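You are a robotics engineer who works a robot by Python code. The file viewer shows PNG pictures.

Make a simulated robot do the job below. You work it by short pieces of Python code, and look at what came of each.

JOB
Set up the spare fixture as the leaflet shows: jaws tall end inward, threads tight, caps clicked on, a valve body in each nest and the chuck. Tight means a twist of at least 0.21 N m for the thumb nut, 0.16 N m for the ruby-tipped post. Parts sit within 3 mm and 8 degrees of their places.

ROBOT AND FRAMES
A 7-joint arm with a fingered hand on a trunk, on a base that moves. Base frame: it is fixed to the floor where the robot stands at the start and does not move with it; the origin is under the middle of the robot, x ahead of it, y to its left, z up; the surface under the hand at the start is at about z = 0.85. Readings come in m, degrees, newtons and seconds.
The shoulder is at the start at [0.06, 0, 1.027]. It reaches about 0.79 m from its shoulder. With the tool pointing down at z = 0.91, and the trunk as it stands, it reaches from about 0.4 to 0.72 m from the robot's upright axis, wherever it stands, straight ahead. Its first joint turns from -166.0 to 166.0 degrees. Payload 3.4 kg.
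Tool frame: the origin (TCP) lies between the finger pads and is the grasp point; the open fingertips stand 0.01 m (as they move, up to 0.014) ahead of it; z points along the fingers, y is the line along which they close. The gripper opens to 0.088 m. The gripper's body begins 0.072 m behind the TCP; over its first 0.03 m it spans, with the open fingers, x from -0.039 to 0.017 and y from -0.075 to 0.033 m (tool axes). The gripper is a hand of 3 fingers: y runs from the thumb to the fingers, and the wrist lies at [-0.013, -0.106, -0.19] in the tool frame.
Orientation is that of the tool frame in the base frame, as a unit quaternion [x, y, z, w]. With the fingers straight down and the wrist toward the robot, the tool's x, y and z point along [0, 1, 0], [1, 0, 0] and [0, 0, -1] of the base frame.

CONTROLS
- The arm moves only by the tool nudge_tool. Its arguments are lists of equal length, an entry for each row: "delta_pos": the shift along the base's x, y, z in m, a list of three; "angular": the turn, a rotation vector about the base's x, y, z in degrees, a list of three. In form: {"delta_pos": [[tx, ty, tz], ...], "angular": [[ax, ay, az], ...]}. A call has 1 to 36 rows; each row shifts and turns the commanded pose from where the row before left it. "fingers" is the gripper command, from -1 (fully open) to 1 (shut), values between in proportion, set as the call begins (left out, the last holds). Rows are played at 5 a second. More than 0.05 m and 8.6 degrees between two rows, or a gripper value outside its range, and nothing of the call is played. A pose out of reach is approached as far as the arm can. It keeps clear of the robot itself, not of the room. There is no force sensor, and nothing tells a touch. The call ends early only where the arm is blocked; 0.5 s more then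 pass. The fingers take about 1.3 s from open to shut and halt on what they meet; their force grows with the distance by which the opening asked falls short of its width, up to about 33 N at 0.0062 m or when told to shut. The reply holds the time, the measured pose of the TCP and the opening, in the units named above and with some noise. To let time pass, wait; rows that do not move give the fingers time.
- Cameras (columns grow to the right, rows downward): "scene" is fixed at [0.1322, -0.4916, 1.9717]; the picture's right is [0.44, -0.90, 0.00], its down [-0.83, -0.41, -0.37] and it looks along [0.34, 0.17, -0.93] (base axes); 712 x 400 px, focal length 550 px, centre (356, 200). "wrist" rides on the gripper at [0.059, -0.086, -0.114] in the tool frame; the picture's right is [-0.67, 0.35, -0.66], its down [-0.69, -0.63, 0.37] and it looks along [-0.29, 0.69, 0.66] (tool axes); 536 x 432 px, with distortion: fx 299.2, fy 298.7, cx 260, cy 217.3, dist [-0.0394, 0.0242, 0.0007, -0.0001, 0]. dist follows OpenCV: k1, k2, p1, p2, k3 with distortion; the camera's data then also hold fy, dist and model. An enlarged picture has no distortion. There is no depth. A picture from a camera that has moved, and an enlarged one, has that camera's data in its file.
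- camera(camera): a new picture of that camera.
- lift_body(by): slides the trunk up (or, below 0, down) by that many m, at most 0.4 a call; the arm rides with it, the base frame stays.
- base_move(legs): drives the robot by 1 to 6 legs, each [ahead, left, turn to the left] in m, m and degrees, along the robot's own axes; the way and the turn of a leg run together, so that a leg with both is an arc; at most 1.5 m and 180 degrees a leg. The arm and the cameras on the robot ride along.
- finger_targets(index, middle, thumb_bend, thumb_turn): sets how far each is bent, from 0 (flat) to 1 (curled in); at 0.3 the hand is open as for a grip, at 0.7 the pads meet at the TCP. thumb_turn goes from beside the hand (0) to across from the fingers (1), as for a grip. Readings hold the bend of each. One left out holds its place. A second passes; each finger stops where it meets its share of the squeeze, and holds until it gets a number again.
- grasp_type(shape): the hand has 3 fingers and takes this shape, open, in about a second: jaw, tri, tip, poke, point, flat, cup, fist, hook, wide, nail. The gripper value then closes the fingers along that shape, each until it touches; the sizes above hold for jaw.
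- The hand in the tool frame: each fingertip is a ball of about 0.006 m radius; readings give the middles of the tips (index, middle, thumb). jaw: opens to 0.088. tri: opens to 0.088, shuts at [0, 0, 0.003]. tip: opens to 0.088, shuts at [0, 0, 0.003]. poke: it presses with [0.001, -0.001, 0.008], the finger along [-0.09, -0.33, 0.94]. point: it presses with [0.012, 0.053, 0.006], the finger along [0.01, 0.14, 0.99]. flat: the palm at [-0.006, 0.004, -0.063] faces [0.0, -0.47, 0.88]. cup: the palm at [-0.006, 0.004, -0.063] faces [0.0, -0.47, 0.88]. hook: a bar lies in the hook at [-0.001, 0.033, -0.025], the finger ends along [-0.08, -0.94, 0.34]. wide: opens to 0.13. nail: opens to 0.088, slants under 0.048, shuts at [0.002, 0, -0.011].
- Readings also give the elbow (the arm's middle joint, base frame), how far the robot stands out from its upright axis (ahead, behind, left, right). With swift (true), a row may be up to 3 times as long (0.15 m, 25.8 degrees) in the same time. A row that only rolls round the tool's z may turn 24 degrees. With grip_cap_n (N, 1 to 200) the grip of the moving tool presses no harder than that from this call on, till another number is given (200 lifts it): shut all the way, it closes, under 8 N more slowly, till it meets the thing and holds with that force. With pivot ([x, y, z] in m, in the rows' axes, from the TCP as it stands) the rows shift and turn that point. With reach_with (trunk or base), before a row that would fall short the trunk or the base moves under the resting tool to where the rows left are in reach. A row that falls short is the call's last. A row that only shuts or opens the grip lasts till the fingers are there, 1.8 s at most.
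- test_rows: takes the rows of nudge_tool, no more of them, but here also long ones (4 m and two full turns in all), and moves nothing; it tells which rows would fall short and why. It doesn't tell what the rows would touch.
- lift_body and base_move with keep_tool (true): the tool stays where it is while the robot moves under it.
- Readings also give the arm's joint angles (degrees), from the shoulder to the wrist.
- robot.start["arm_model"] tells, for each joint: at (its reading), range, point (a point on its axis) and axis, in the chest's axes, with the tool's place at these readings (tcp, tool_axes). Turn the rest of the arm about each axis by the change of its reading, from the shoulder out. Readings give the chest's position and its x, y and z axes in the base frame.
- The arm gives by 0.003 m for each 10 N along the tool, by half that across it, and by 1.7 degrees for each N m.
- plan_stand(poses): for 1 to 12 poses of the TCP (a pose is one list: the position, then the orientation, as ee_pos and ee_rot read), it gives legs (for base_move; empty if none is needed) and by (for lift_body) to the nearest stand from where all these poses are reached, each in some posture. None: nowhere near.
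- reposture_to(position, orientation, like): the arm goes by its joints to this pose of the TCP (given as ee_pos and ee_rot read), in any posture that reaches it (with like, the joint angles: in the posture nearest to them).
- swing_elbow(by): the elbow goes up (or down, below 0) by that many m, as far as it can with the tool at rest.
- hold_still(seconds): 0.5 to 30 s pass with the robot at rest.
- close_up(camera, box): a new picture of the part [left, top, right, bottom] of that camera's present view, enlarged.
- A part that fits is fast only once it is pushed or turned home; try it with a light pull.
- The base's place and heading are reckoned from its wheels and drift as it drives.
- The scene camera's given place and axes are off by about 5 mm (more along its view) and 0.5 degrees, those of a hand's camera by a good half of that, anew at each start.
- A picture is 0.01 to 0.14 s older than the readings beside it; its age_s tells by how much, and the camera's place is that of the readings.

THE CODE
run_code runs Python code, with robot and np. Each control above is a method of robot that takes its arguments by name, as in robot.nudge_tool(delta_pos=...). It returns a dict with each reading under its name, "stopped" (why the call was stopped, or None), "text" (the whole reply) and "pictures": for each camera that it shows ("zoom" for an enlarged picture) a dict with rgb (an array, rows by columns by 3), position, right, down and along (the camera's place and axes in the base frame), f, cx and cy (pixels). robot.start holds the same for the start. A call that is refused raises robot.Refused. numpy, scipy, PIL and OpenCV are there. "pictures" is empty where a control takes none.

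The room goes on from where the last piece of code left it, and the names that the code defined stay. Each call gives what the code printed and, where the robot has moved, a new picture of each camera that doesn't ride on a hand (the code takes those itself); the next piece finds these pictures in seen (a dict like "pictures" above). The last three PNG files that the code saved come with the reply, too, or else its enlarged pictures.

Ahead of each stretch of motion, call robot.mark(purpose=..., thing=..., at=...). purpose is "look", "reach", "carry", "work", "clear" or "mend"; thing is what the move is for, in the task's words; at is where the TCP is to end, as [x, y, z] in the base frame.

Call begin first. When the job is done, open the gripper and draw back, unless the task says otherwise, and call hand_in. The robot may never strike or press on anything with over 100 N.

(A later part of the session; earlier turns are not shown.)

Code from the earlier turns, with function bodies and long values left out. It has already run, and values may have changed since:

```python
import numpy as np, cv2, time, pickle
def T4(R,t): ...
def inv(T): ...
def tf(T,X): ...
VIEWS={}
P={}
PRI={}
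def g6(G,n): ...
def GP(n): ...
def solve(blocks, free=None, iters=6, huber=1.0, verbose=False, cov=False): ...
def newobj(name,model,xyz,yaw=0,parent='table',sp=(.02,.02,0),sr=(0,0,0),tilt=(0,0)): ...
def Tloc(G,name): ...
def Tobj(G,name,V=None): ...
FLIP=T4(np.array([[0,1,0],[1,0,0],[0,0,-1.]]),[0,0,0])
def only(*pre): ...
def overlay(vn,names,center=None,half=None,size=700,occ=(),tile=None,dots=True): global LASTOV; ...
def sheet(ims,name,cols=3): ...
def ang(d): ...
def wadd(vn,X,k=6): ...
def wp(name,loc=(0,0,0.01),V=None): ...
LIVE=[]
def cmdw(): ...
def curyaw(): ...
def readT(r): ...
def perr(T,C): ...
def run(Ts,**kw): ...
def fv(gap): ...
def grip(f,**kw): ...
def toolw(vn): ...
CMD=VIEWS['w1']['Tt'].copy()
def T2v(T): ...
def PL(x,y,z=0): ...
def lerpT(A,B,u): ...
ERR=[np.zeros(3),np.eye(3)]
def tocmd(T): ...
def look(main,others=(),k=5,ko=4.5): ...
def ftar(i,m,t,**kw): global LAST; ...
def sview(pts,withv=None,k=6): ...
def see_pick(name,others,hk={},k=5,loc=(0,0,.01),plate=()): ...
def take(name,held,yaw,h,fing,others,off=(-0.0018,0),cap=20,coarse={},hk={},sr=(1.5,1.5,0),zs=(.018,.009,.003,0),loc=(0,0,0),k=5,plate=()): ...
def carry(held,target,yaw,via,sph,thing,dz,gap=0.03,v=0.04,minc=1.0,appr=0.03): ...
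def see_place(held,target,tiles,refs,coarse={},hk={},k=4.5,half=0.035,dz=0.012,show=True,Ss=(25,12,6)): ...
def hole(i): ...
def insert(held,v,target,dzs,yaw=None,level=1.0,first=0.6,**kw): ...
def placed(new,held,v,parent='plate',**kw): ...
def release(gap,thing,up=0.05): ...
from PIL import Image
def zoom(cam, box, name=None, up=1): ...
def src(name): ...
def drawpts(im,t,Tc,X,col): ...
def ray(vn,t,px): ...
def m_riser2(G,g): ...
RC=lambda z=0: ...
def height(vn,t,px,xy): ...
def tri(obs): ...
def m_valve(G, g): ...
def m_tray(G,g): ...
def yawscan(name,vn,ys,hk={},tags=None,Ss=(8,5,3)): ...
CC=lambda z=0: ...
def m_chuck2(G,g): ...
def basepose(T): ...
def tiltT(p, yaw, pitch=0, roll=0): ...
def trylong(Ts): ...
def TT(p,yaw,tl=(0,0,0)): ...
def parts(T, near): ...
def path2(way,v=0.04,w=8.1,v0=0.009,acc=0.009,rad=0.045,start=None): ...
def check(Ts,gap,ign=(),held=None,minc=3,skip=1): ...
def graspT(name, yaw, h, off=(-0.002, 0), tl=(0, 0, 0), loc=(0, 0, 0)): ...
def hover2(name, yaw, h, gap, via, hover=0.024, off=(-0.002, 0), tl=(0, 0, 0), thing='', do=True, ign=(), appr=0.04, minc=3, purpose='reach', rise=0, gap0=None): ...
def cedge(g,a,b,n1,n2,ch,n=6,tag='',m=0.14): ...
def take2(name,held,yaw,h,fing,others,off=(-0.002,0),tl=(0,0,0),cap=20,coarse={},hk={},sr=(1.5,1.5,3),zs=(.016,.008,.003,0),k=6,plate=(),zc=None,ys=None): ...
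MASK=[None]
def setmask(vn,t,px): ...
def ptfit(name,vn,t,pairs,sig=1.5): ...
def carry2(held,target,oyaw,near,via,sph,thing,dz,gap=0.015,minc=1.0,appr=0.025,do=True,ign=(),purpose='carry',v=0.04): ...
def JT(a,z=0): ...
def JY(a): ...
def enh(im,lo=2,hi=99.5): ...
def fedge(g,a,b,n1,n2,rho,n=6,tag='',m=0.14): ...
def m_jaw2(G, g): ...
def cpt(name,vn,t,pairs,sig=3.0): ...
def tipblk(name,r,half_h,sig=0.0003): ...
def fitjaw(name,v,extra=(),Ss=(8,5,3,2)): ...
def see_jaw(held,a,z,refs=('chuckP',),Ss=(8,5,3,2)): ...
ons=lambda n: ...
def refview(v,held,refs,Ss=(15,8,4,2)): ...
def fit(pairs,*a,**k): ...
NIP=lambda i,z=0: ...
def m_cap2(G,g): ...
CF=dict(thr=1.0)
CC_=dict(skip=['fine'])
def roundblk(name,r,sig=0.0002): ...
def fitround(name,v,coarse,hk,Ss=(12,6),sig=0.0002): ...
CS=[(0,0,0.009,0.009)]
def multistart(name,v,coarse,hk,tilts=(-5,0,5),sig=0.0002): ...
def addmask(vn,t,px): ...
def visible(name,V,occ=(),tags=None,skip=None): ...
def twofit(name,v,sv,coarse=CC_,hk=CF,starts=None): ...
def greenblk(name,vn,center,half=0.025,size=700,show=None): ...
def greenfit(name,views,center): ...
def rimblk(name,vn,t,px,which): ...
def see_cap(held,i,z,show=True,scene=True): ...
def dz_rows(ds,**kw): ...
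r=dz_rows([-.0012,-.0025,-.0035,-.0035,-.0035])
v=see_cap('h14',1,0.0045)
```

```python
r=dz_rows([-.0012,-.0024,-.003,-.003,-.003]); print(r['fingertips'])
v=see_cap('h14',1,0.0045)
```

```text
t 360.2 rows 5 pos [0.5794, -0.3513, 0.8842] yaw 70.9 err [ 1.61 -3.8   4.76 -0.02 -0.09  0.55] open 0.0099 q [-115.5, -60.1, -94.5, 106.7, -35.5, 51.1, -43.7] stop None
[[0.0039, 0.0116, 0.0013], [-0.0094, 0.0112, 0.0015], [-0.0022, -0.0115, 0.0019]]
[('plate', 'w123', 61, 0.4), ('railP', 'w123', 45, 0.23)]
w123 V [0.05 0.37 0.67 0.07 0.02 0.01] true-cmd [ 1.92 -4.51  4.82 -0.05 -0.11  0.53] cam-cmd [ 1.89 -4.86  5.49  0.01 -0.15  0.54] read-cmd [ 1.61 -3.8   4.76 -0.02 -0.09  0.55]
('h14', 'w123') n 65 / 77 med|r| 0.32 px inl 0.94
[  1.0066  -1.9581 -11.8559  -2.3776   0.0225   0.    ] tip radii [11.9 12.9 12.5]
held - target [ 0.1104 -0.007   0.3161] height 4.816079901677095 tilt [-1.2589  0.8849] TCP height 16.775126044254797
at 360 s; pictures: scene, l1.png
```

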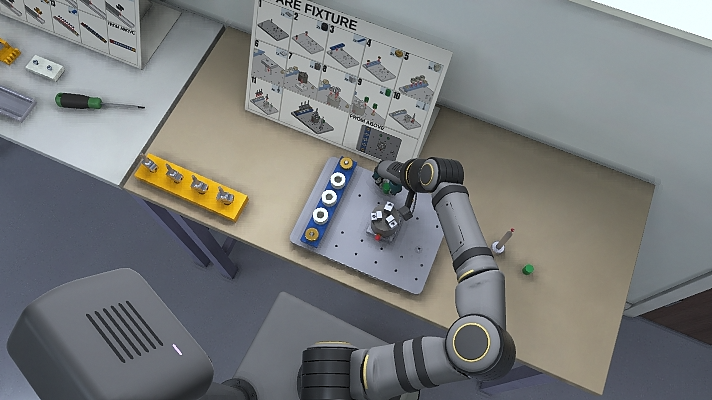

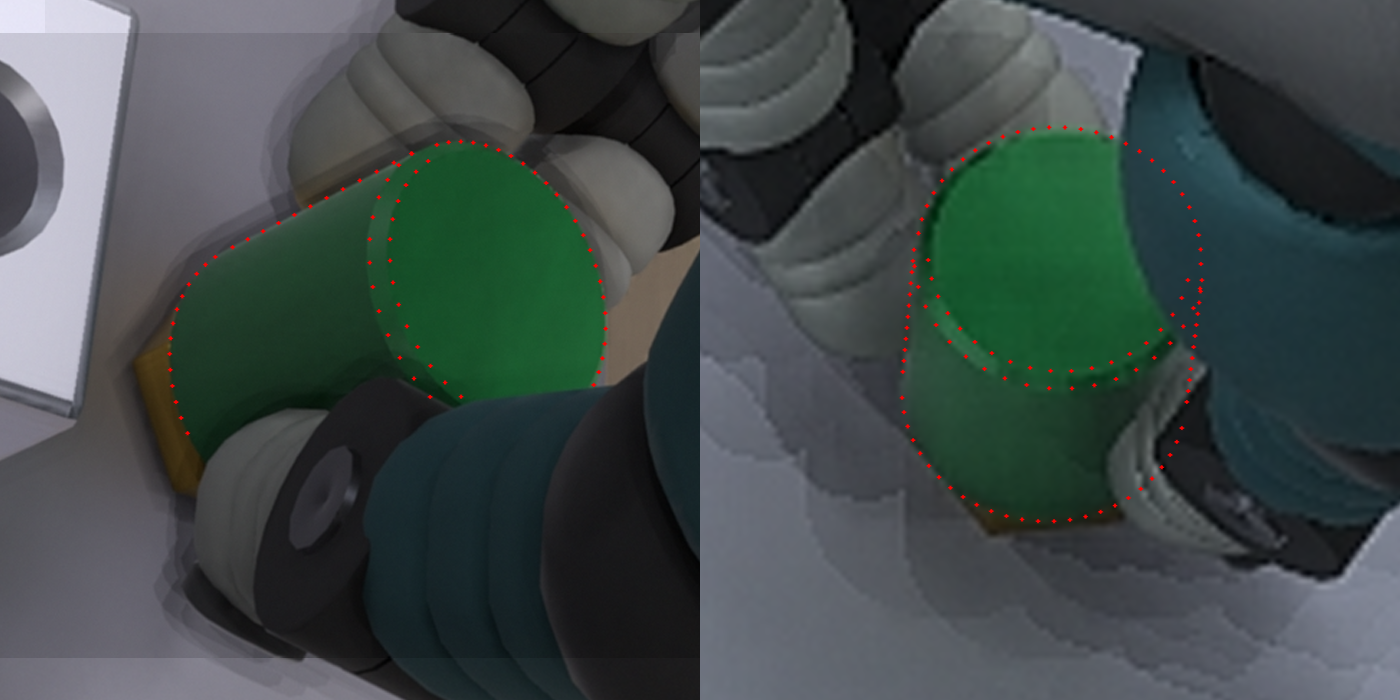

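```python
r=dz_rows([.002,.004,.0055,.0062,.0062,.0062]); print(r['fingertips'])
v=see_cap('h14',1,0.0045)
```

```text
t 361.5 rows 6 pos [0.5804, -0.3515, 0.8851] yaw 71.0 err [ 2.62 -4.   -0.54 -0.09  0.16  0.67] open 0.0103 q [-115.5, -59.9, -94.3, 106.6, -35.3, 51.6, -43.6] stop None
[[0.0033, 0.0135, 0.0022], [-0.0092, 0.0118, 0.0023], [-0.0036, -0.0123, 0.003]]
[('plate', 'w125', 61, 0.37), ('railP', 'w125', 47, 0.18)]
w125 V [-0.9   1.06  0.19  0.03  0.02  0.03] true-cmd [ 1.84 -4.63  0.18 -0.16  0.16  0.53] cam-cmd [ 0.68 -5.33  0.45 -0.14  0.13  0.56] read-cmd [ 2.62 -4.   -0.54 -0.09  0.16  0.67]
('h14', 'w125') n 64 / 76 med|r| 0.34 px inl 0.86
[  0.9824  -2.169  -13.3358  -2.7499   0.668    0.    ] tip radii [13.3 13.1 13.5]
held - target [ 0.0824 -0.2581  0.386 ] height 4.885976020926885 tilt [-2.1034  1.0153] TCP height 18.340122336709452
at 362 s; pictures: scene, l1.png
```

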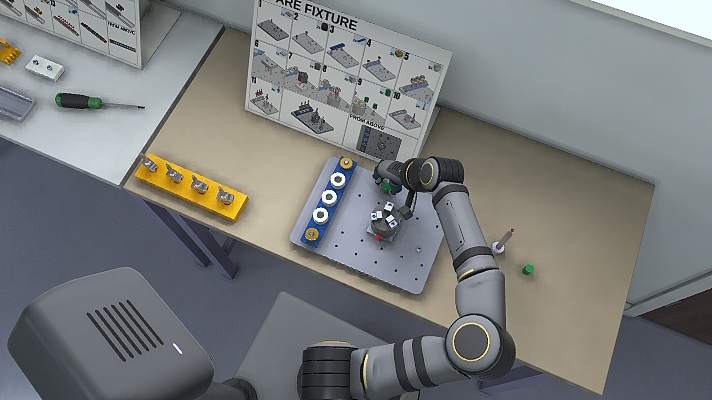

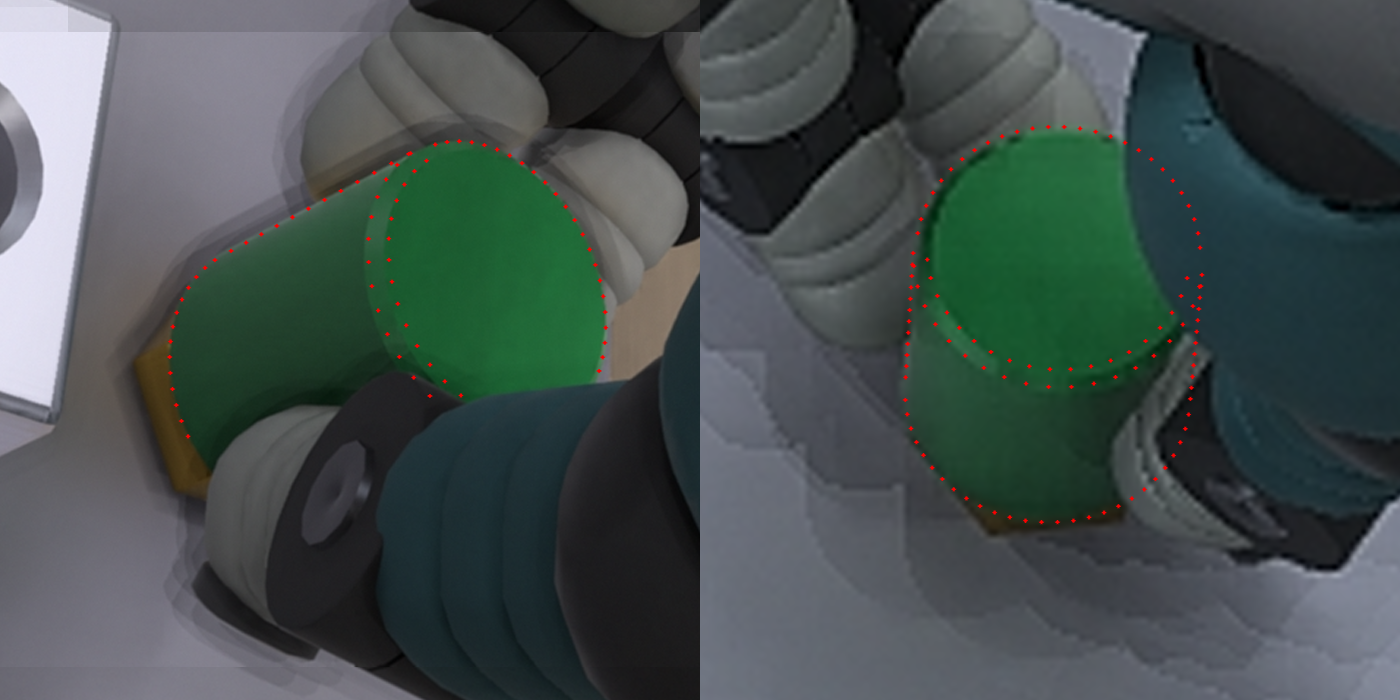

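```python
r=dz_rows([.0008,.0014,.0014,.0014]); print(r['fingertips'])
v=see_cap('h14',1,0.0045)
```

```text
t 362.4 rows 4 pos [0.5801, -0.3512, 0.8869] yaw 71.0 err [ 2.32 -3.7  -0.14 -0.2   0.17  0.67] open 0.0102 q [-115.4, -59.9, -94.2, 106.5, -35.2, 51.7, -43.6] stop None
[[0.0033, 0.0135, 0.0022], [-0.0092, 0.0118, 0.0023], [-0.0036, -0.0123, 0.003]]
[('plate', 'w127', 60, 0.39), ('railP', 'w127', 47, 0.18)]
w127 V [-0.3   0.33 -0.56  0.04 -0.   -0.05] true-cmd [ 1.85 -4.67 -0.67 -0.14  0.2   0.53] cam-cmd [ 1.45 -4.89 -1.2  -0.11  0.19  0.48] read-cmd [ 2.32 -3.7  -0.14 -0.2   0.17  0.67]
('h14', 'w127') n 66 / 76 med|r| 0.35 px inl 0.86
[  1.0383  -2.1879 -13.8371  -2.9695   0.2963   0.    ] tip radii [13.3 13.1 13.5]
held - target [ 0.0871 -0.2575  0.4353] height 4.935325200112417 tilt [-1.811  0.727] TCP height 18.893569121101848
at 362 s; pictures: scene, l1.png
```

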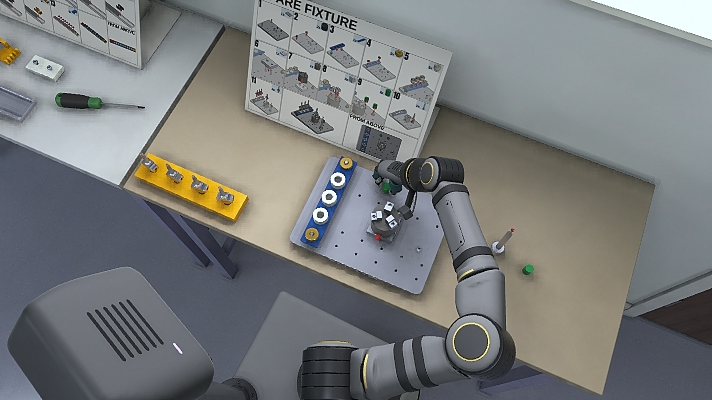

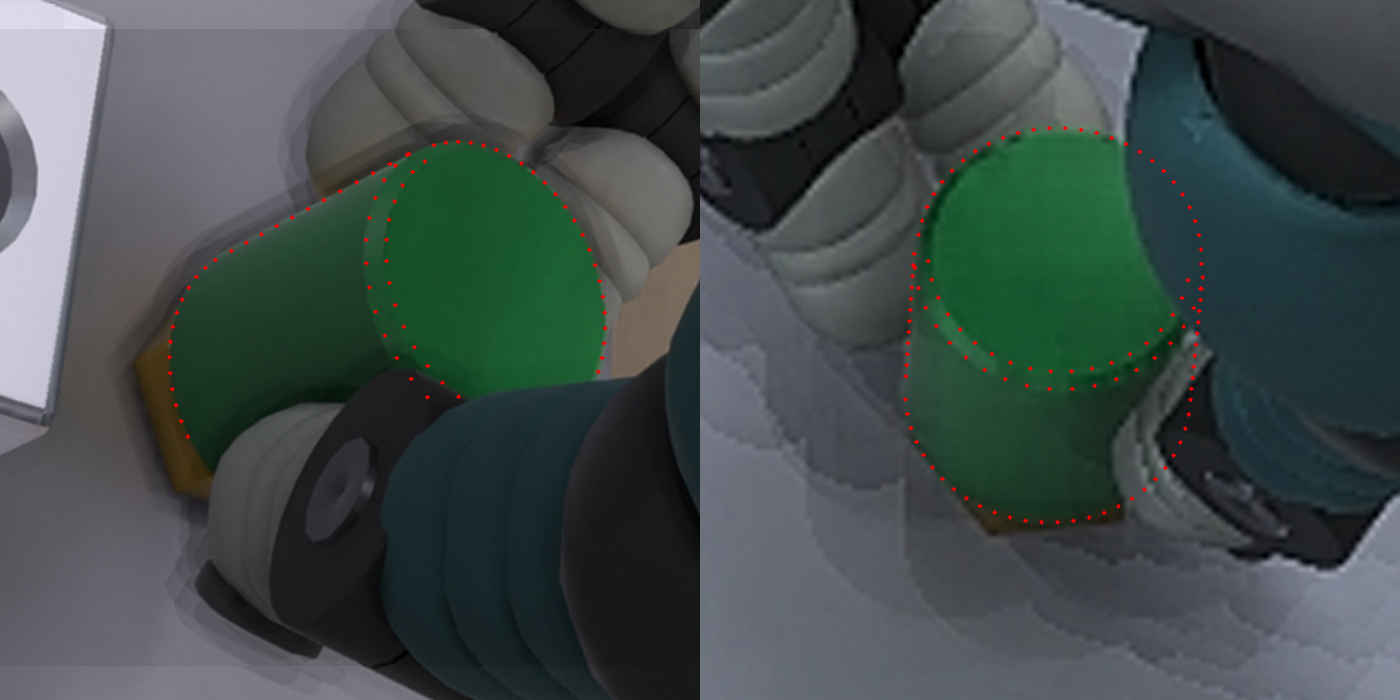

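```python
newobj('capA','cap2',[P['pl.nx'],P['pl.ny1'],P['pl.h']+0.0048],0,'plate',sp=(.0005,.0005,.0005)); LIVE.append('capA'); release(0.034,'first green cap'); MASK[0]=None
c,y0,t0=parts(cmdw(),curyaw())
via=[(c+[0,0,0.06],y0-1,t0),(np.array([.55,-.46,.975]),55),(np.array([.485,-.60,.965]),35),(np.array([.52,-.69,.94]),28)]
r=hover2('cap2',28,0.019,0.034,via,off=(-0.0015,0),thing='second green cap',appr=0.025,hover=0.02,minc=5)
if r:
    r=robot.hold_still(seconds=0.5); LAST=r
    v=see_pick('cap2',['post'],hk=CC_,k=6)
```

```text
t 363.8 rows 1 pos [0.5798, -0.3501, 0.8887] yaw 70.9 err [ 2.02 -2.6   1.66 -0.09  0.15  0.56] open 0.0319 q [-115.5, -59.7, -94.0, 106.5, -35.1, 51.8, -43.5] stop None
tips [[0.0048, 0.023, 0.0041], [-0.0087, 0.0221, 0.0021], [-0.0003, -0.0231, 0.0027]] bend [0.54, 0.55, 0.56, 1.0]
[('cap2', (12.7, 14, 24)), ('capA', (14.3, 0, 24)), ('post', (21.9, 9, 18)), ('jawB', (24.5, 0, 30)), ('plate', (26.1, 0, 24))] 0.365 0.439
16 every row is in reach
t 367.4 rows 16 pos [0.5558, -0.6911, 0.8877] yaw 28.5 err [ 2.49 -4.15  0.92  0.07 -0.01  0.31] open 0.0322 q [-79.1, -66.7, -95.0, 94.1, -40.6, 55.8, -47.1] stop None
elbow [0.1681, -0.6735, 1.0991]
[('post', 'w129', 84, 0.29), ('cap2', 'w129', 77, 0.25)]
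w129 V [-0.56 -0.69  0.69 -0.01  0.01 -0.  ] true-cmd [ 1.87 -4.93  0.94  0.05 -0.19  0.23] cam-cmd [ 2.22 -4.11  1.63  0.04 -0.18  0.23] read-cmd [ 2.49 -4.05  0.92  0.07 -0.01  0.31]
cap2 shift [-0.596  -0.0999  0.      0.      0.      0.    ]
at 368 s; pictures: scene, l1.png, l2.png
```

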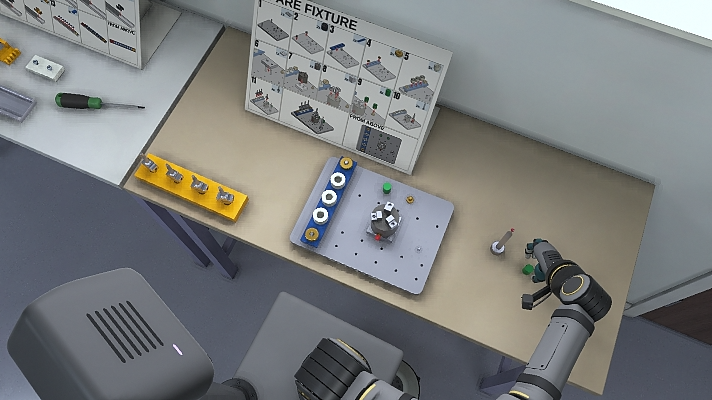

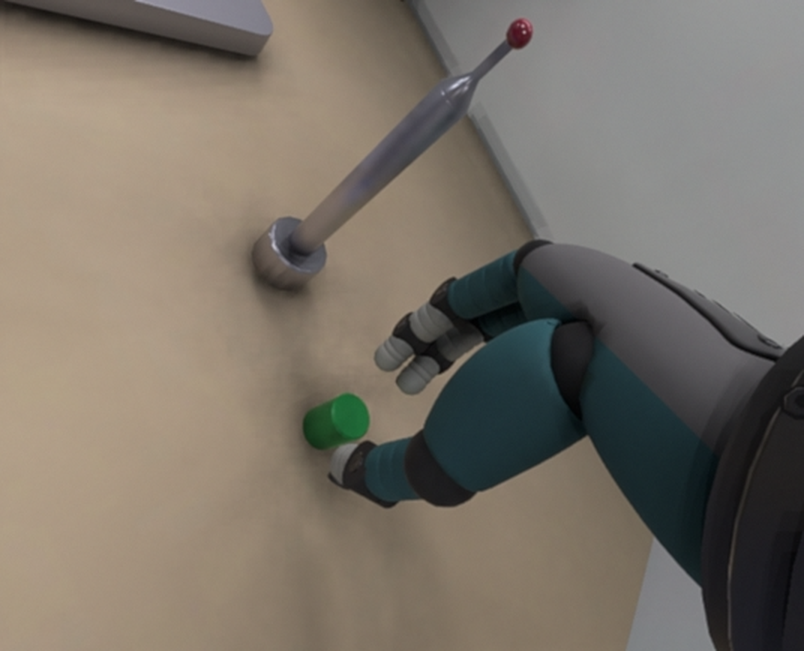

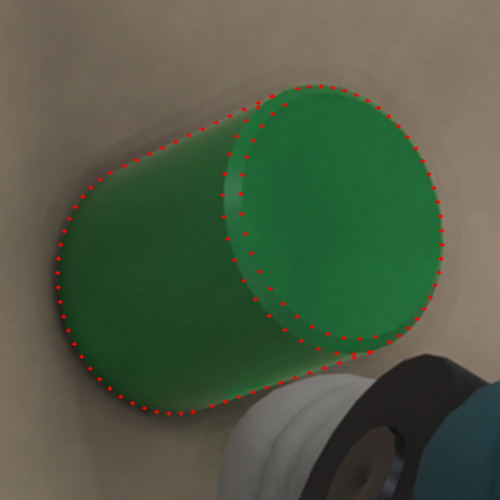

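```python
vpost=v
for z in (0.008,0.05,0.085,0.115): wadd(v,wp('post',(0,0,z)),5.5)
sheet([overlay(v,['post'],size=800,center=wp('post',(0,0,.01)),half=0.025),overlay(v,['post'],size=800,center=wp('post',(0,0,.11)),half=0.025)],'l2.png')
v=take2('cap2','h15',28,0.0185,(0.662,0.662,0.692),['post'],off=(-0.0018,0),cap=28,coarse=CC_,hk=CF,sr=(2.5,2.5,0),zs=(.014,.007,.002,0),zc=0.012)
```

```text
descent [ -1.4073   2.3956 -19.4386  -0.0502   0.1903  -0.2348]
t 369.6 rows 4 pos [0.5535, -0.6879, 0.8675] yaw 28.6 err [ 1.59 -3.35  0.16 -0.05  0.17  0.6 ] open 0.0322 q [-79.1, -67.6, -97.1, 95.9, -41.9, 53.4, -47.0] stop None
t 371.0 open 0.0061 tips [[0.0041, 0.0101, 0.0024], [-0.0101, 0.0111, 0.0028], [0.0028, -0.011, 0.003]] bend [0.67, 0.66, 0.68, 1.0] centre [-3.75 -0.01] 12.8
[('post', 'w130', 66, 0.36)]
w130 V [ 1.   -0.53 -0.34 -0.   -0.03 -0.01] true-cmd [ 2.36 -4.29  0.33 -0.13  0.12  0.52] cam-cmd [ 3.32 -4.92 -0.01 -0.11  0.14  0.51] read-cmd [ 2.09 -3.15  0.36 -0.15  0.23  0.54]
('cap2c', 'w130') n 45 / 57 med|r| 0.56 px inl 0.82
moved by grip [ 2.6709 -0.5091  0.      0.      0.      0.    ]
h15 [  1.4823  -3.8396 -17.8807   0.0128  -0.3592 -28.288 ]
at 371 s; pictures: scene, l2.png, l1.png
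```

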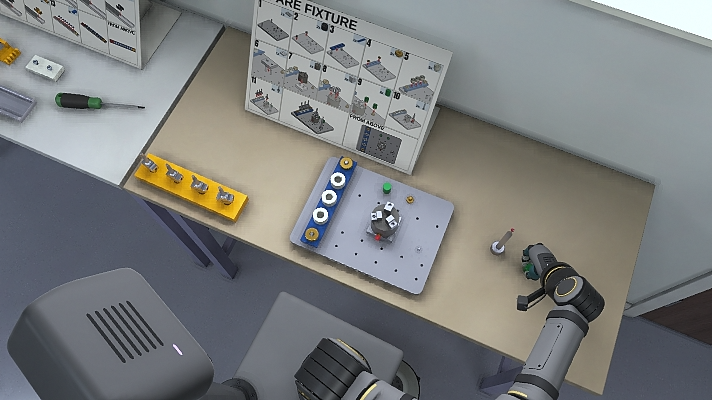

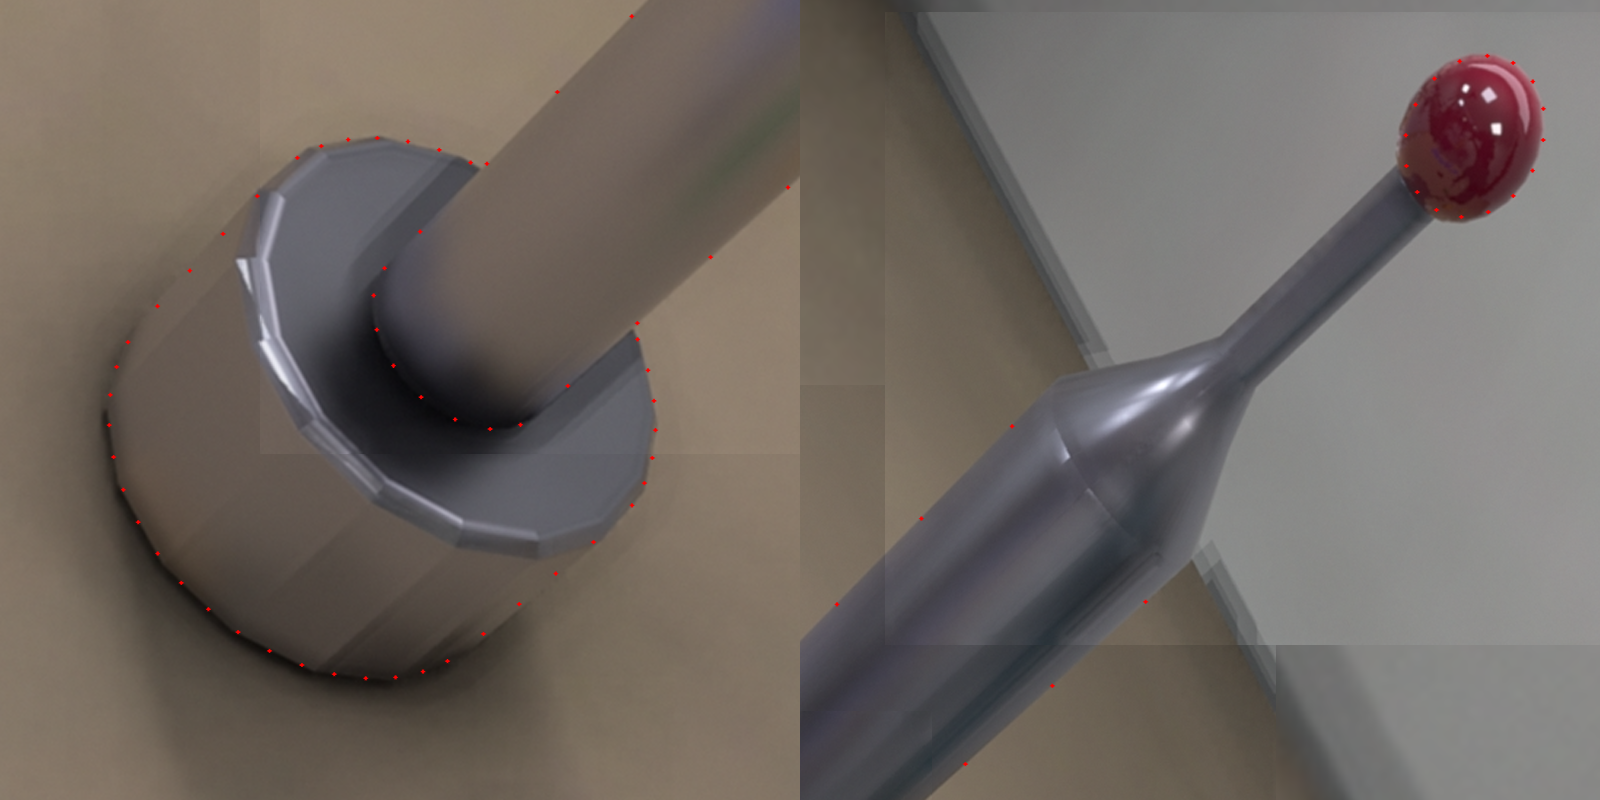

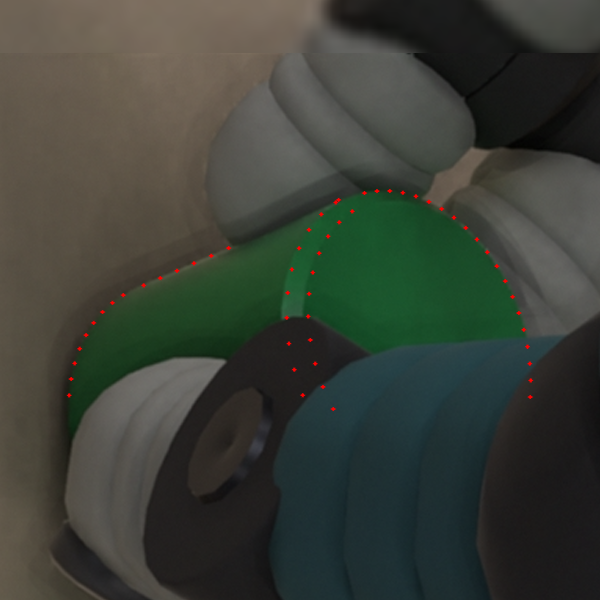

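```python
r=ftar(0.647,0.668,0.688)
v=look(wp('cap2c',(0,0,.012)),[wp('post')],k=6); VIEWS[v]['hand']=[]
im=overlay(v,['h15'],size=700,center=wp('cap2c',(0,0,.011)),half=0.022,dots=False); Image.fromarray(im).save('l1.png')
```

```text
t 372.0 open 0.0107 tips [[0.0045, 0.0151, 0.003], [-0.0071, 0.0147, 0.0057], [-0.0023, -0.0097, 0.002]] bend [0.62, 0.6, 0.66, 1.0] centre [-0.9   3.25] 13.02
at 372 s; pictures: scene, l1.png
```

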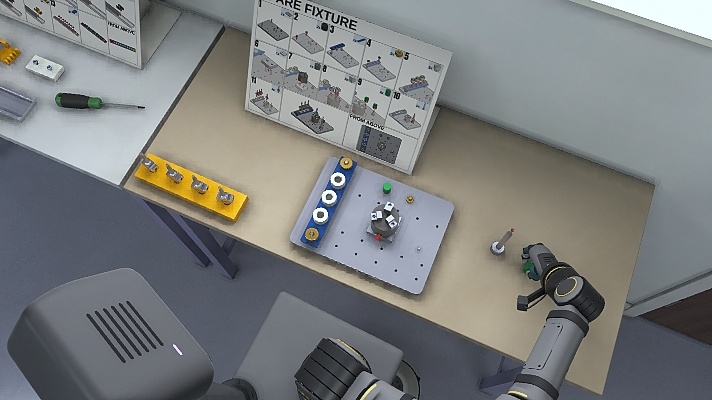

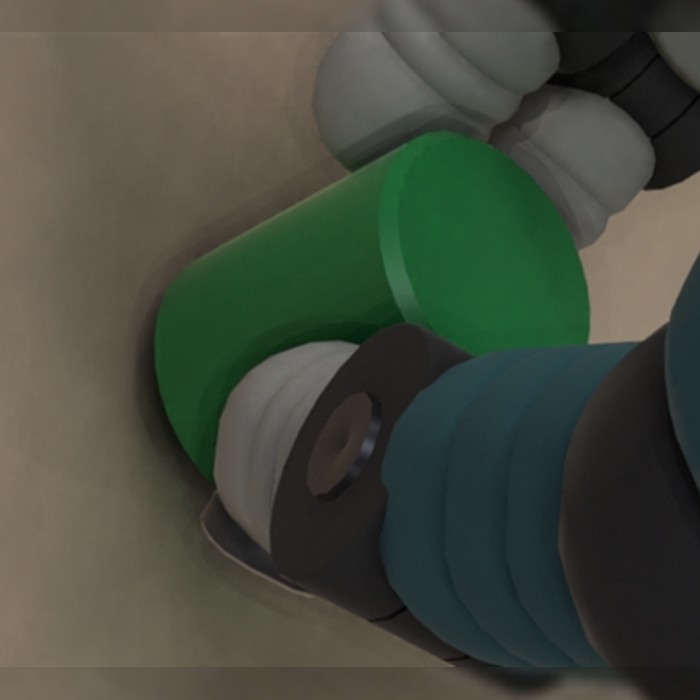

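```python
setmask(v,dict(LASTOV),[(212,490),(213,420),(235,375),(290,343),(360,340),(395,320),(430,325),(470,350),(550,343),(640,338),(680,270),(800,100),(900,900),(310,600),(198,520)])
P['h15.5']=0; PRI['h15.5']=(0,0)
def fitcap(held,v,sp=0.003):
    VIEWS[v]['hand']=[]
    for j in range(3): PRI[held+'.%d'%j]=(P[held+'.%d'%j],sp)
    for j in (3,4): PRI[held+'.%d'%j]=(P[held+'.%d'%j],6.0)
    B=[greenblk(held,v,tf(Tobj(GP,held,VIEWS[v]),(0,0,.011)))]; ex=[roundblk(held,VIEWS[v]['read'],0.0003)]
    for hb in (20,10,5,2,1.5): B[0].refresh(); solve(B+ex,only(held),iters=4,huber=hb)
    fit([(held,v,CF)],only(held),Ss=(6,3,2),extra=ex); L=tf(inv(FLIP@Tloc(GP,held)),np.array(VIEWS[v]['read']['fingertips'])); print(g6(GP,held)*[1e3,1e3,1e3,1,1,1],'tip radii',np.round(np.linalg.norm(L[:,:2],axis=1)*1000,1))
P['h15.0']=0.002; P['h15.1']=-0.001; P['h15.4']=5
fitcap('h15',v); print(T2v(Tobj(GP,'h15',VIEWS[v])))
sheet([overlay(v,['h15'],size=600)],'l2.png')
c,y0,t0=parts(cmdw(),curyaw())
via=[(c+[-0.008,-0.002,0.05],y0,t0),(np.array([.49,-.64,.955]),35),(np.array([.50,-.52,.965]),45),(np.array([.575,-.425,.95]),52)]
carry2('h15',NIP(2,0.0205),52,52,via,CS,'second green cap',0.016,appr=0.02,gap=0.012,do=False)
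```

```text
('h15', 'w131') n 70 / 70 med|r| 0.18 px inl 0.96
[  0.8929  -2.6991 -16.7287   0.4618   7.7371   0.    ] tip radii [14.3 12.9 12.5]
(array([ 0.5592, -0.6903,  0.8511]), np.float64(28.282801598544395), array([-3.4259,  7.297 ]))
tool [ 0.583  -0.4063  0.9041] 52.0 [-0.4618 -7.7371 -0.    ]
[('plate', (3.4, 13, 47)), ('post', (20.8, 2, 6)), ('table', (23.4, 0, 47)), ('capA', (25.5, 13, 1)), ('chuckP', (33.4, 13, 30))] 0.349 0.431
15 every row is in reach
NOT RUN
at 372 s; pictures: scene, l2.png
```

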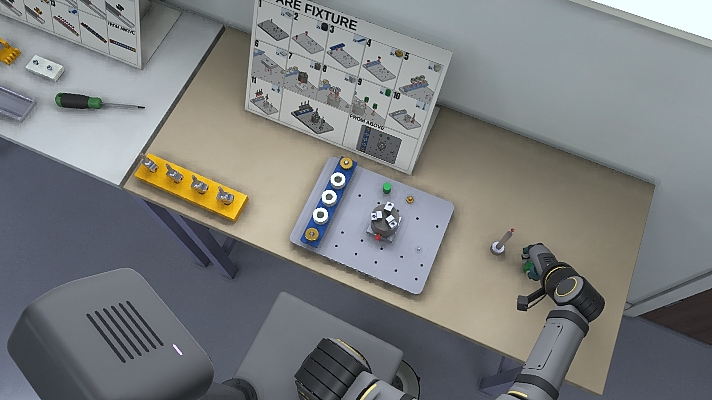

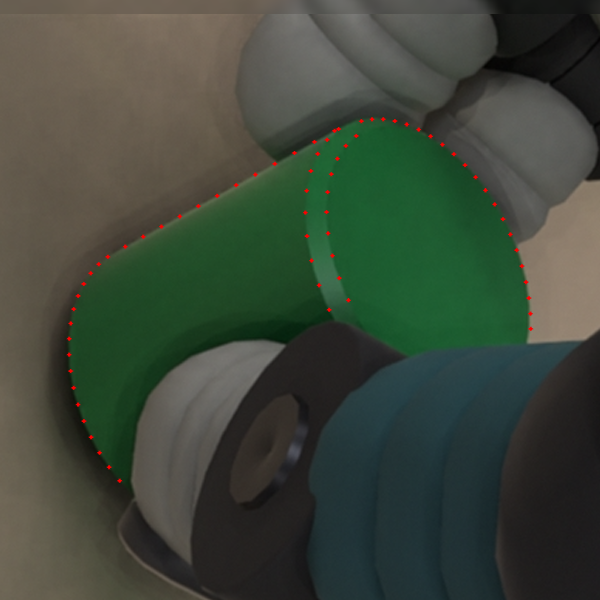

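```python
def settle(t=0.5):
    global LAST
    LAST=robot.hold_still(seconds=t); print('settled',LAST['fingertips'],LAST['bend'],np.round(perr(readT(LAST),CMD),2)); return LAST
def see_cap(held,i,z,show=True,scene=True):
    tg=NIP(i,z); v=look(tg+[0,0,.008],[PL(.045,.03),PL(.045,-.04),PL(.045,.005),PL(.045,-.085),NIP(i,0.004),PL(.088,.085,.035),PL(.1,.03),wp('capA')],k=6,ko=5); wadd(v,tg,3)
    refview(v,held,['railP']); fitcap(held,v)
    p,y,t=T2v(Tobj(GP,held,VIEWS[v])); print('held - target',(p-tg)*1000,'height',(p[2]-PL(0,0)[2])*1000,'tilt',t, 'TCP height',(toolw(v)[2,3]-PL(0,0)[2])*1000)
    ims=[overlay(v,[held,'plate'],size=700,center=tg+[0,0,.006],half=0.025,occ=[held])]
    if scene: sv=sview([tg],withv=v); VIEWS[v]['sv']=sv; ims.append(overlay(sv,[held],size=700,center=tg+[0,0,.006],half=0.025))
    if show: sheet(ims,'l1.png')
    return v
r=carry2('h15',NIP(2,0.0205),52,52,via,CS,'second green cap',0.016,appr=0.02,gap=0.012); settle()
v=see_cap('h15',2,0.0205)
```

```text
tool [ 0.583  -0.4063  0.9041] 52.0 [-0.4618 -7.7371 -0.    ]
[('plate', (3.4, 13, 47)), ('post', (20.8, 2, 6)), ('table', (23.4, 0, 47)), ('capA', (25.5, 13, 1)), ('chuckP', (33.4, 13, 30))] 0.349 0.431
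15 every row is in reach
t 375.6 rows 15 pos [0.58, -0.4083, 0.904] yaw 52.6 err [ 1.15 -3.51  1.61 -0.25  0.3   0.39] open 0.0099 q [-95.0, -57.4, -89.1, 118.6, -34.1, 36.4, -38.3] stop None
[[0.0045, 0.0151, 0.003], [-0.0071, 0.0141, 0.0051], [-0.0002, -0.0087, 0.001]] elbow [0.2329, -0.6476, 1.1364]
settled [[0.0045, 0.0151, 0.003], [-0.0071, 0.0141, 0.0051], [-0.0002, -0.0087, 0.001]] [0.62, 0.61, 0.66, 1.0] [ 1.15 -3.41  1.71 -0.18  0.16  0.39]
[('plate', 'w132', 46, 0.39), ('railP', 'w132', 41, 0.27)]
w132 V [-0.08  0.75  0.63  0.02 -0.1   0.03] true-cmd [ 1.73 -3.65  0.56 -0.23  0.15  0.36] cam-cmd [ 1.17 -4.26  1.08 -0.16  0.21  0.4 ] read-cmd [ 1.15 -3.41  1.71 -0.18  0.16  0.39]
('h15', 'w132') n 71 / 72 med|r| 0.32 px inl 0.97
[  1.1578   0.0474 -16.5528   6.7945   4.8446   0.    ] tip radii [14.2 13.2 11.2]
held - target [-1.5424  0.8777 -1.2682] height 19.231814150744263 tilt [5.8988 3.4016] TCP height 35.49388518470153
at 376 s; pictures: scene, l1.png
```

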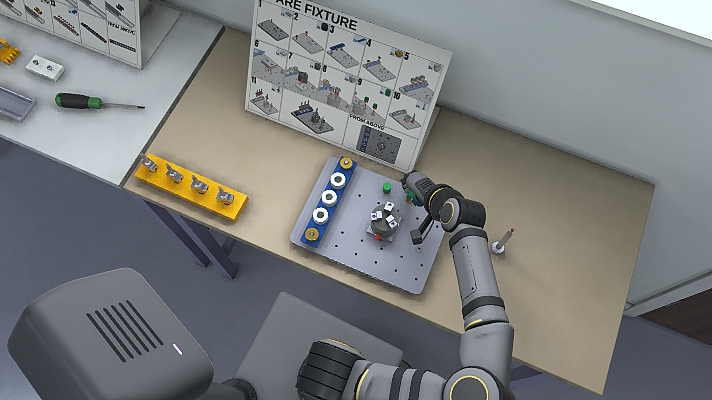

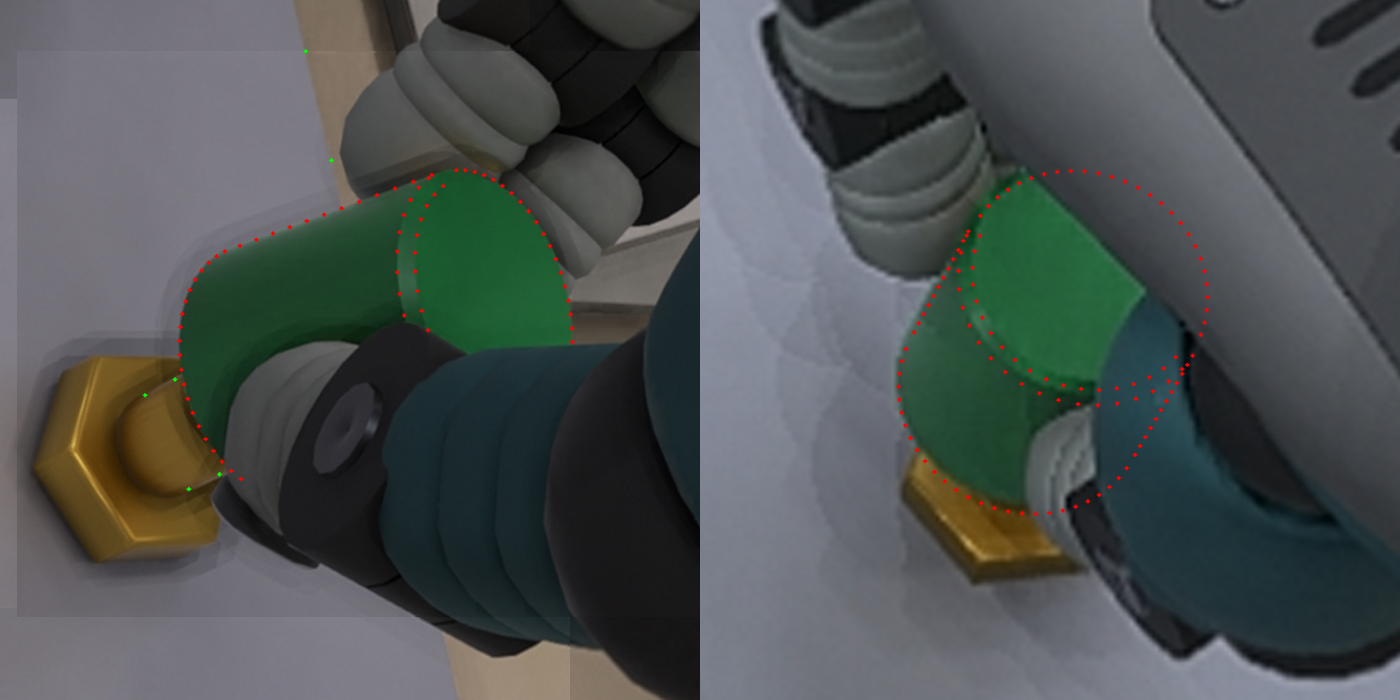

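```python
insert('h15',v,NIP(2)+[-0.0002,-0.0002,0],[.0195,.0188,.0172,.0152,.0125,.0115,.0115],first=0.65)
v=see_cap('h15',2,0.0115)
```

```text
t 377.6 rows 7 pos [0.5803, -0.406, 0.8955] yaw 53.2 err [ 1.07 -1.82  0.81 -0.01  0.3   0.49] open 0.0099 q [-94.7, -51.8, -89.6, 122.2, -37.5, 30.9, -36.4] stop None
[[0.0045, 0.0151, 0.003], [-0.0071, 0.0141, 0.0051], [-0.0002, -0.0087, 0.001]]
[('plate', 'w134', 35, 0.38), ('railP', 'w134', 33, 0.33)]
w134 V [-0.    1.05 -0.4  -0.03 -0.06  0.02] true-cmd [ 1.59 -3.44  0.5  -0.04  0.09  0.51] cam-cmd [ 1.02 -4.28  0.02 -0.03  0.15  0.53] read-cmd [ 1.07 -1.82  0.81 -0.01  0.3   0.49]
('h15', 'w134') n 69 / 72 med|r| 0.36 px inl 0.96
[  0.5992   0.2437 -16.1893   7.0483   5.805    0.    ] tip radii [14.4 13.6 10.9]
held - target [-0.8755 -0.2541  0.238 ] height 11.738023835274003 tilt [-0.4177  0.7319] TCP height 27.73000816701998
at 378 s; pictures: scene, l1.png
```

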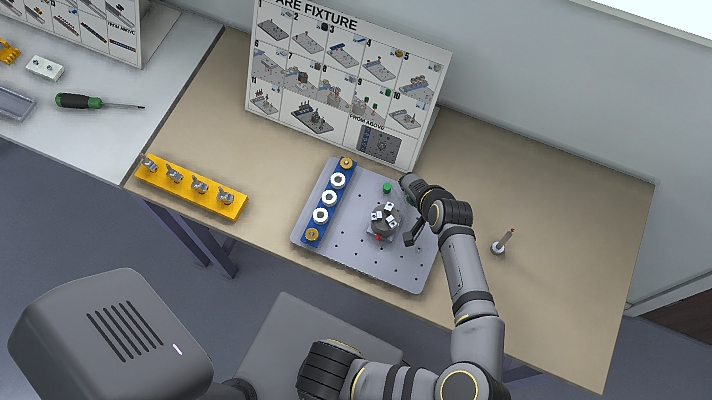

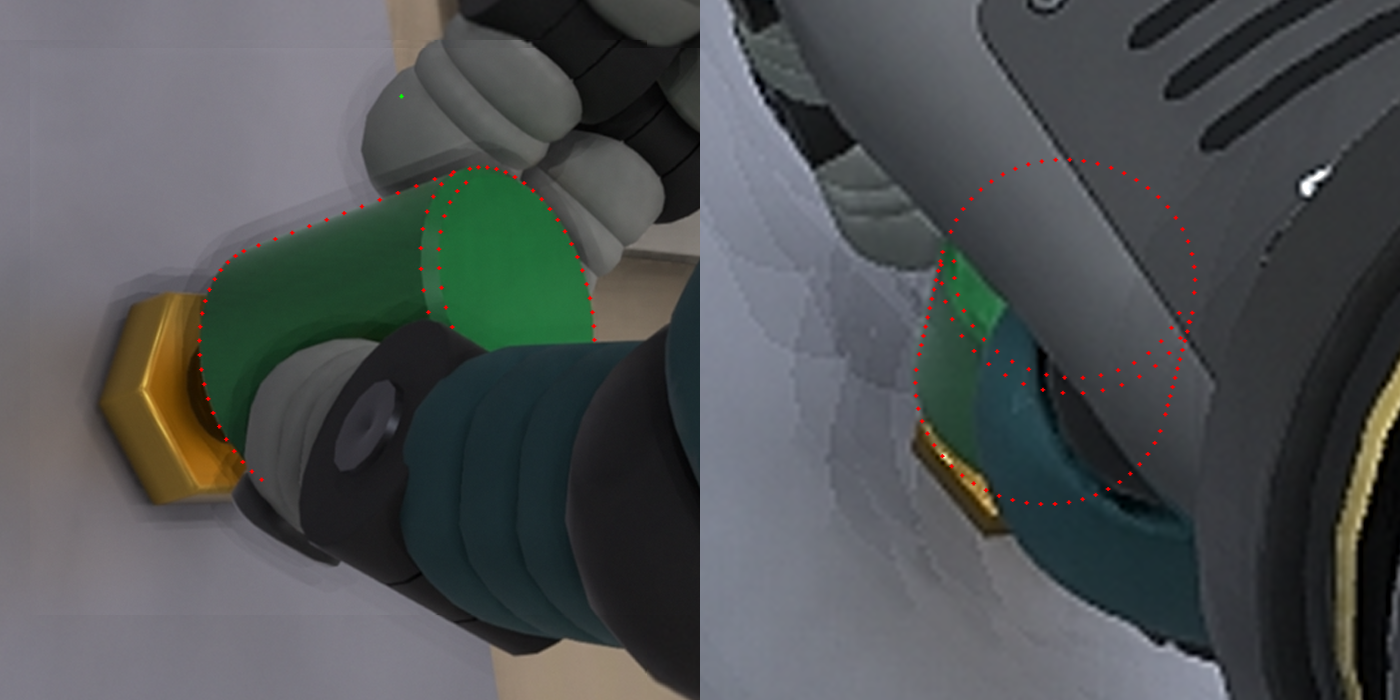

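```python
robot.mark(purpose='work',thing='second green cap',at=list(map(float,NIP(2,0.0205))))
insert('h15',v,NIP(2)+[-0.0006,-0.0002,0],[.0098,.0072,.0048,.0025,.0005,-.001,-.002,-.002,-.002],level=0.3,first=0.6); print(LAST['bend'])
v=see_cap('h15',2,0.0045)
```

```text
t 379.9 rows 9 pos [0.5804, -0.4068, 0.8837] yaw 53.4 err [ 0.95 -2.65  2.76 -0.04  0.12  0.6 ] open 0.0107 q [-95.4, -52.1, -91.7, 123.1, -38.5, 28.5, -36.7] stop None
[[0.0024, 0.0148, 0.0015], [-0.0083, 0.0131, 0.0046], [-0.0026, -0.0104, 0.0024]]
[0.62, 0.63, 0.65, 1.0]
[('plate', 'w136', 31, 0.39), ('railP', 'w136', 22, 0.12)]
w136 V [-0.15  0.35  0.16 -0.06 -0.03  0.07] true-cmd [ 1.42 -3.66  2.95 -0.04  0.04  0.42] cam-cmd [ 1.09 -3.85  3.05 -0.08  0.1   0.49] read-cmd [ 0.95 -2.65  2.76 -0.04  0.12  0.6 ]
('h15', 'w136') n 71 / 72 med|r| 0.28 px inl 0.93
[ 1.1223  0.0037 -9.5696  7.1855  5.6776  0.    ] tip radii [13.3 13.7 12.3]
held - target [-1.2396 -0.1572  2.5662] height 7.0661670265873555 tilt [-0.1093  0.4874] TCP height 16.423562979966388
at 380 s; pictures: scene, l1.png
```

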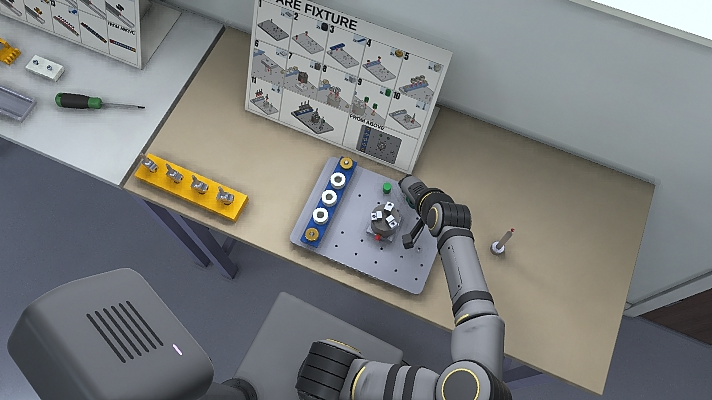

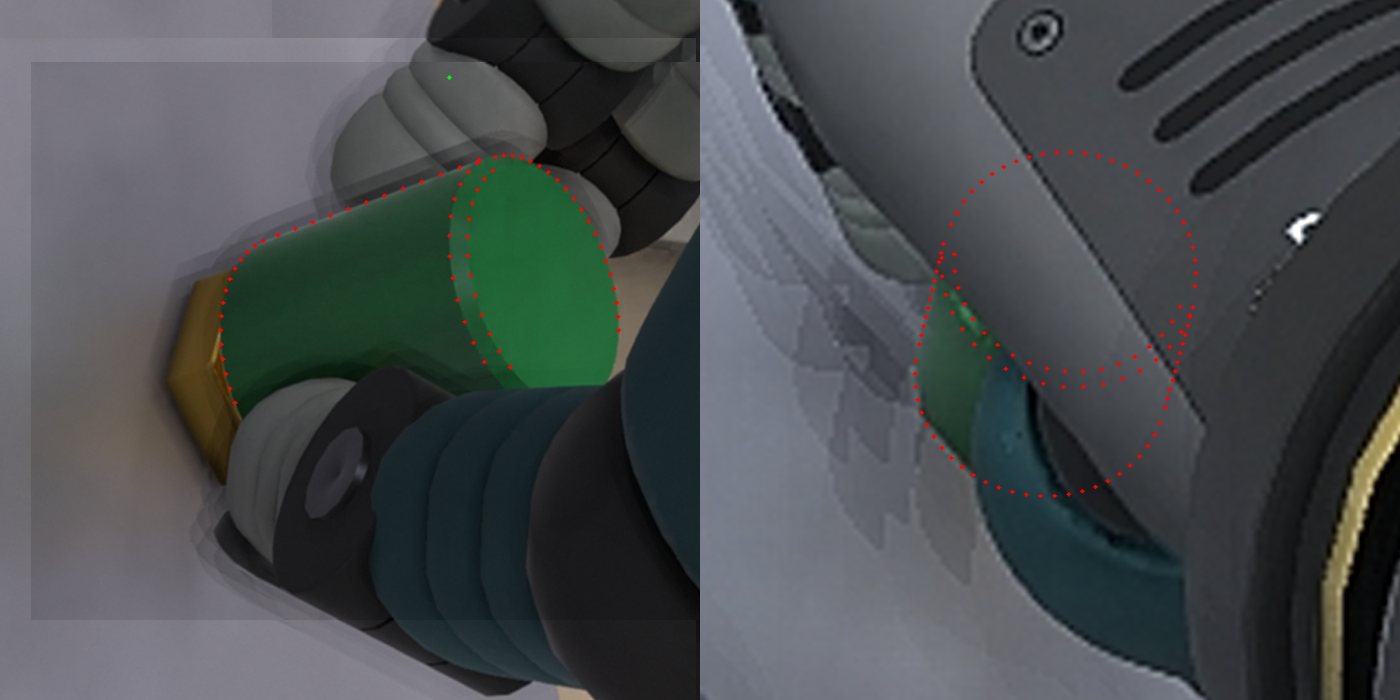

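```python
robot.mark(purpose='mend',thing='second green cap',at=list(map(float,NIP(2,0.0245))))
r=grip(fv(0.027))
ERR[0]=np.array([ERR[0][0],ERR[0][1],0.0008])
R=TT([0,0,0],53)[:3,:3]; Tg=tocmd(T4(R,NIP(2,0.0245)-R@[-0.0008,0,0])); A=cmdw(); print(perr(Tg,A))
r=run([lerpT(A,Tg,u) for u in (0.3,0.7,1.0)])
r=grip(1,grip_cap_n=30); settle()
p,y,t=T2v(inv(T4(R,NIP(2,0.0245)-R@[-0.0008,0,0])@FLIP)@T4(np.eye(3),NIP(2,0.006))); newobj('h15','cap2',p,0,'tool',(.003,.003,.003),(5,5,0))
v=see_cap('h15',2,0.0045)
```

```text
t 381.2 rows 1 pos [0.5801, -0.4079, 0.8823] yaw 53.4 err [ 0.65 -3.75  1.36 -0.11  0.27  0.6 ] open 0.0281 q [-95.7, -52.1, -92.0, 123.2, -38.6, 28.4, -36.6] stop None
tips [[0.0038, 0.0206, 0.0032], [-0.0089, 0.0199, 0.0032], [-0.0009, -0.02, 0.002]] bend [0.57, 0.57, 0.57, 1.0]
[ 2.7128  1.5417 10.2236 -0.0097  8.669   0.3238]
t 382.3 rows 3 pos [0.5837, -0.4047, 0.891] yaw 53.1 err [ 1.55 -2.1  -0.16 -0.03  0.19  0.28] open 0.0283 q [-101.8, -53.1, -92.7, 114.8, -35.7, 40.4, -34.1] stop None
t 383.7 rows 1 pos [0.5837, -0.405, 0.8911] yaw 53.1 err [ 1.55 -2.4  -0.06  0.07  0.16  0.28] open 0.0102 q [-101.8, -53.1, -92.7, 114.8, -35.7, 40.3, -34.1] stop None
tips [[0.0075, 0.0087, 0.0029], [-0.0081, 0.0106, 0.0022], [0.0006, -0.0118, 0.0022]] bend [0.68, 0.66, 0.63, 1.0]
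settled [[0.001, 0.0106, 0.003], [-0.0103, 0.0077, 0.0036], [0.0015, -0.0117, 0.0027]] [0.66, 0.68, 0.63, 1.0] [ 1.25 -1.8   0.04  0.07  0.16  0.28]
[('plate', 'w138', 41, 0.31), ('railP', 'w138', 38, 0.24)]
w138 V [-0.27 -0.15  0.69  0.02 -0.03 -0.03] true-cmd [ 1.07 -2.58  0.76  0.05  0.    0.21] cam-cmd [ 0.96 -2.3   1.46  0.09  0.01  0.18] read-cmd [ 1.25 -1.8   0.04  0.07  0.16  0.28]
('h15', 'w138') n 64 / 68 med|r| 0.43 px inl 0.88
[ -1.5956  -1.9956 -16.9584   0.5431   1.9639   0.    ] tip radii [12.1 12.  11.2]
held - target [-0.3566 -0.8822  3.003 ] height 7.503030146023826 tilt [-1.1397  1.5847] TCP height 24.465172678340252
at 384 s; pictures: scene, l1.png
```

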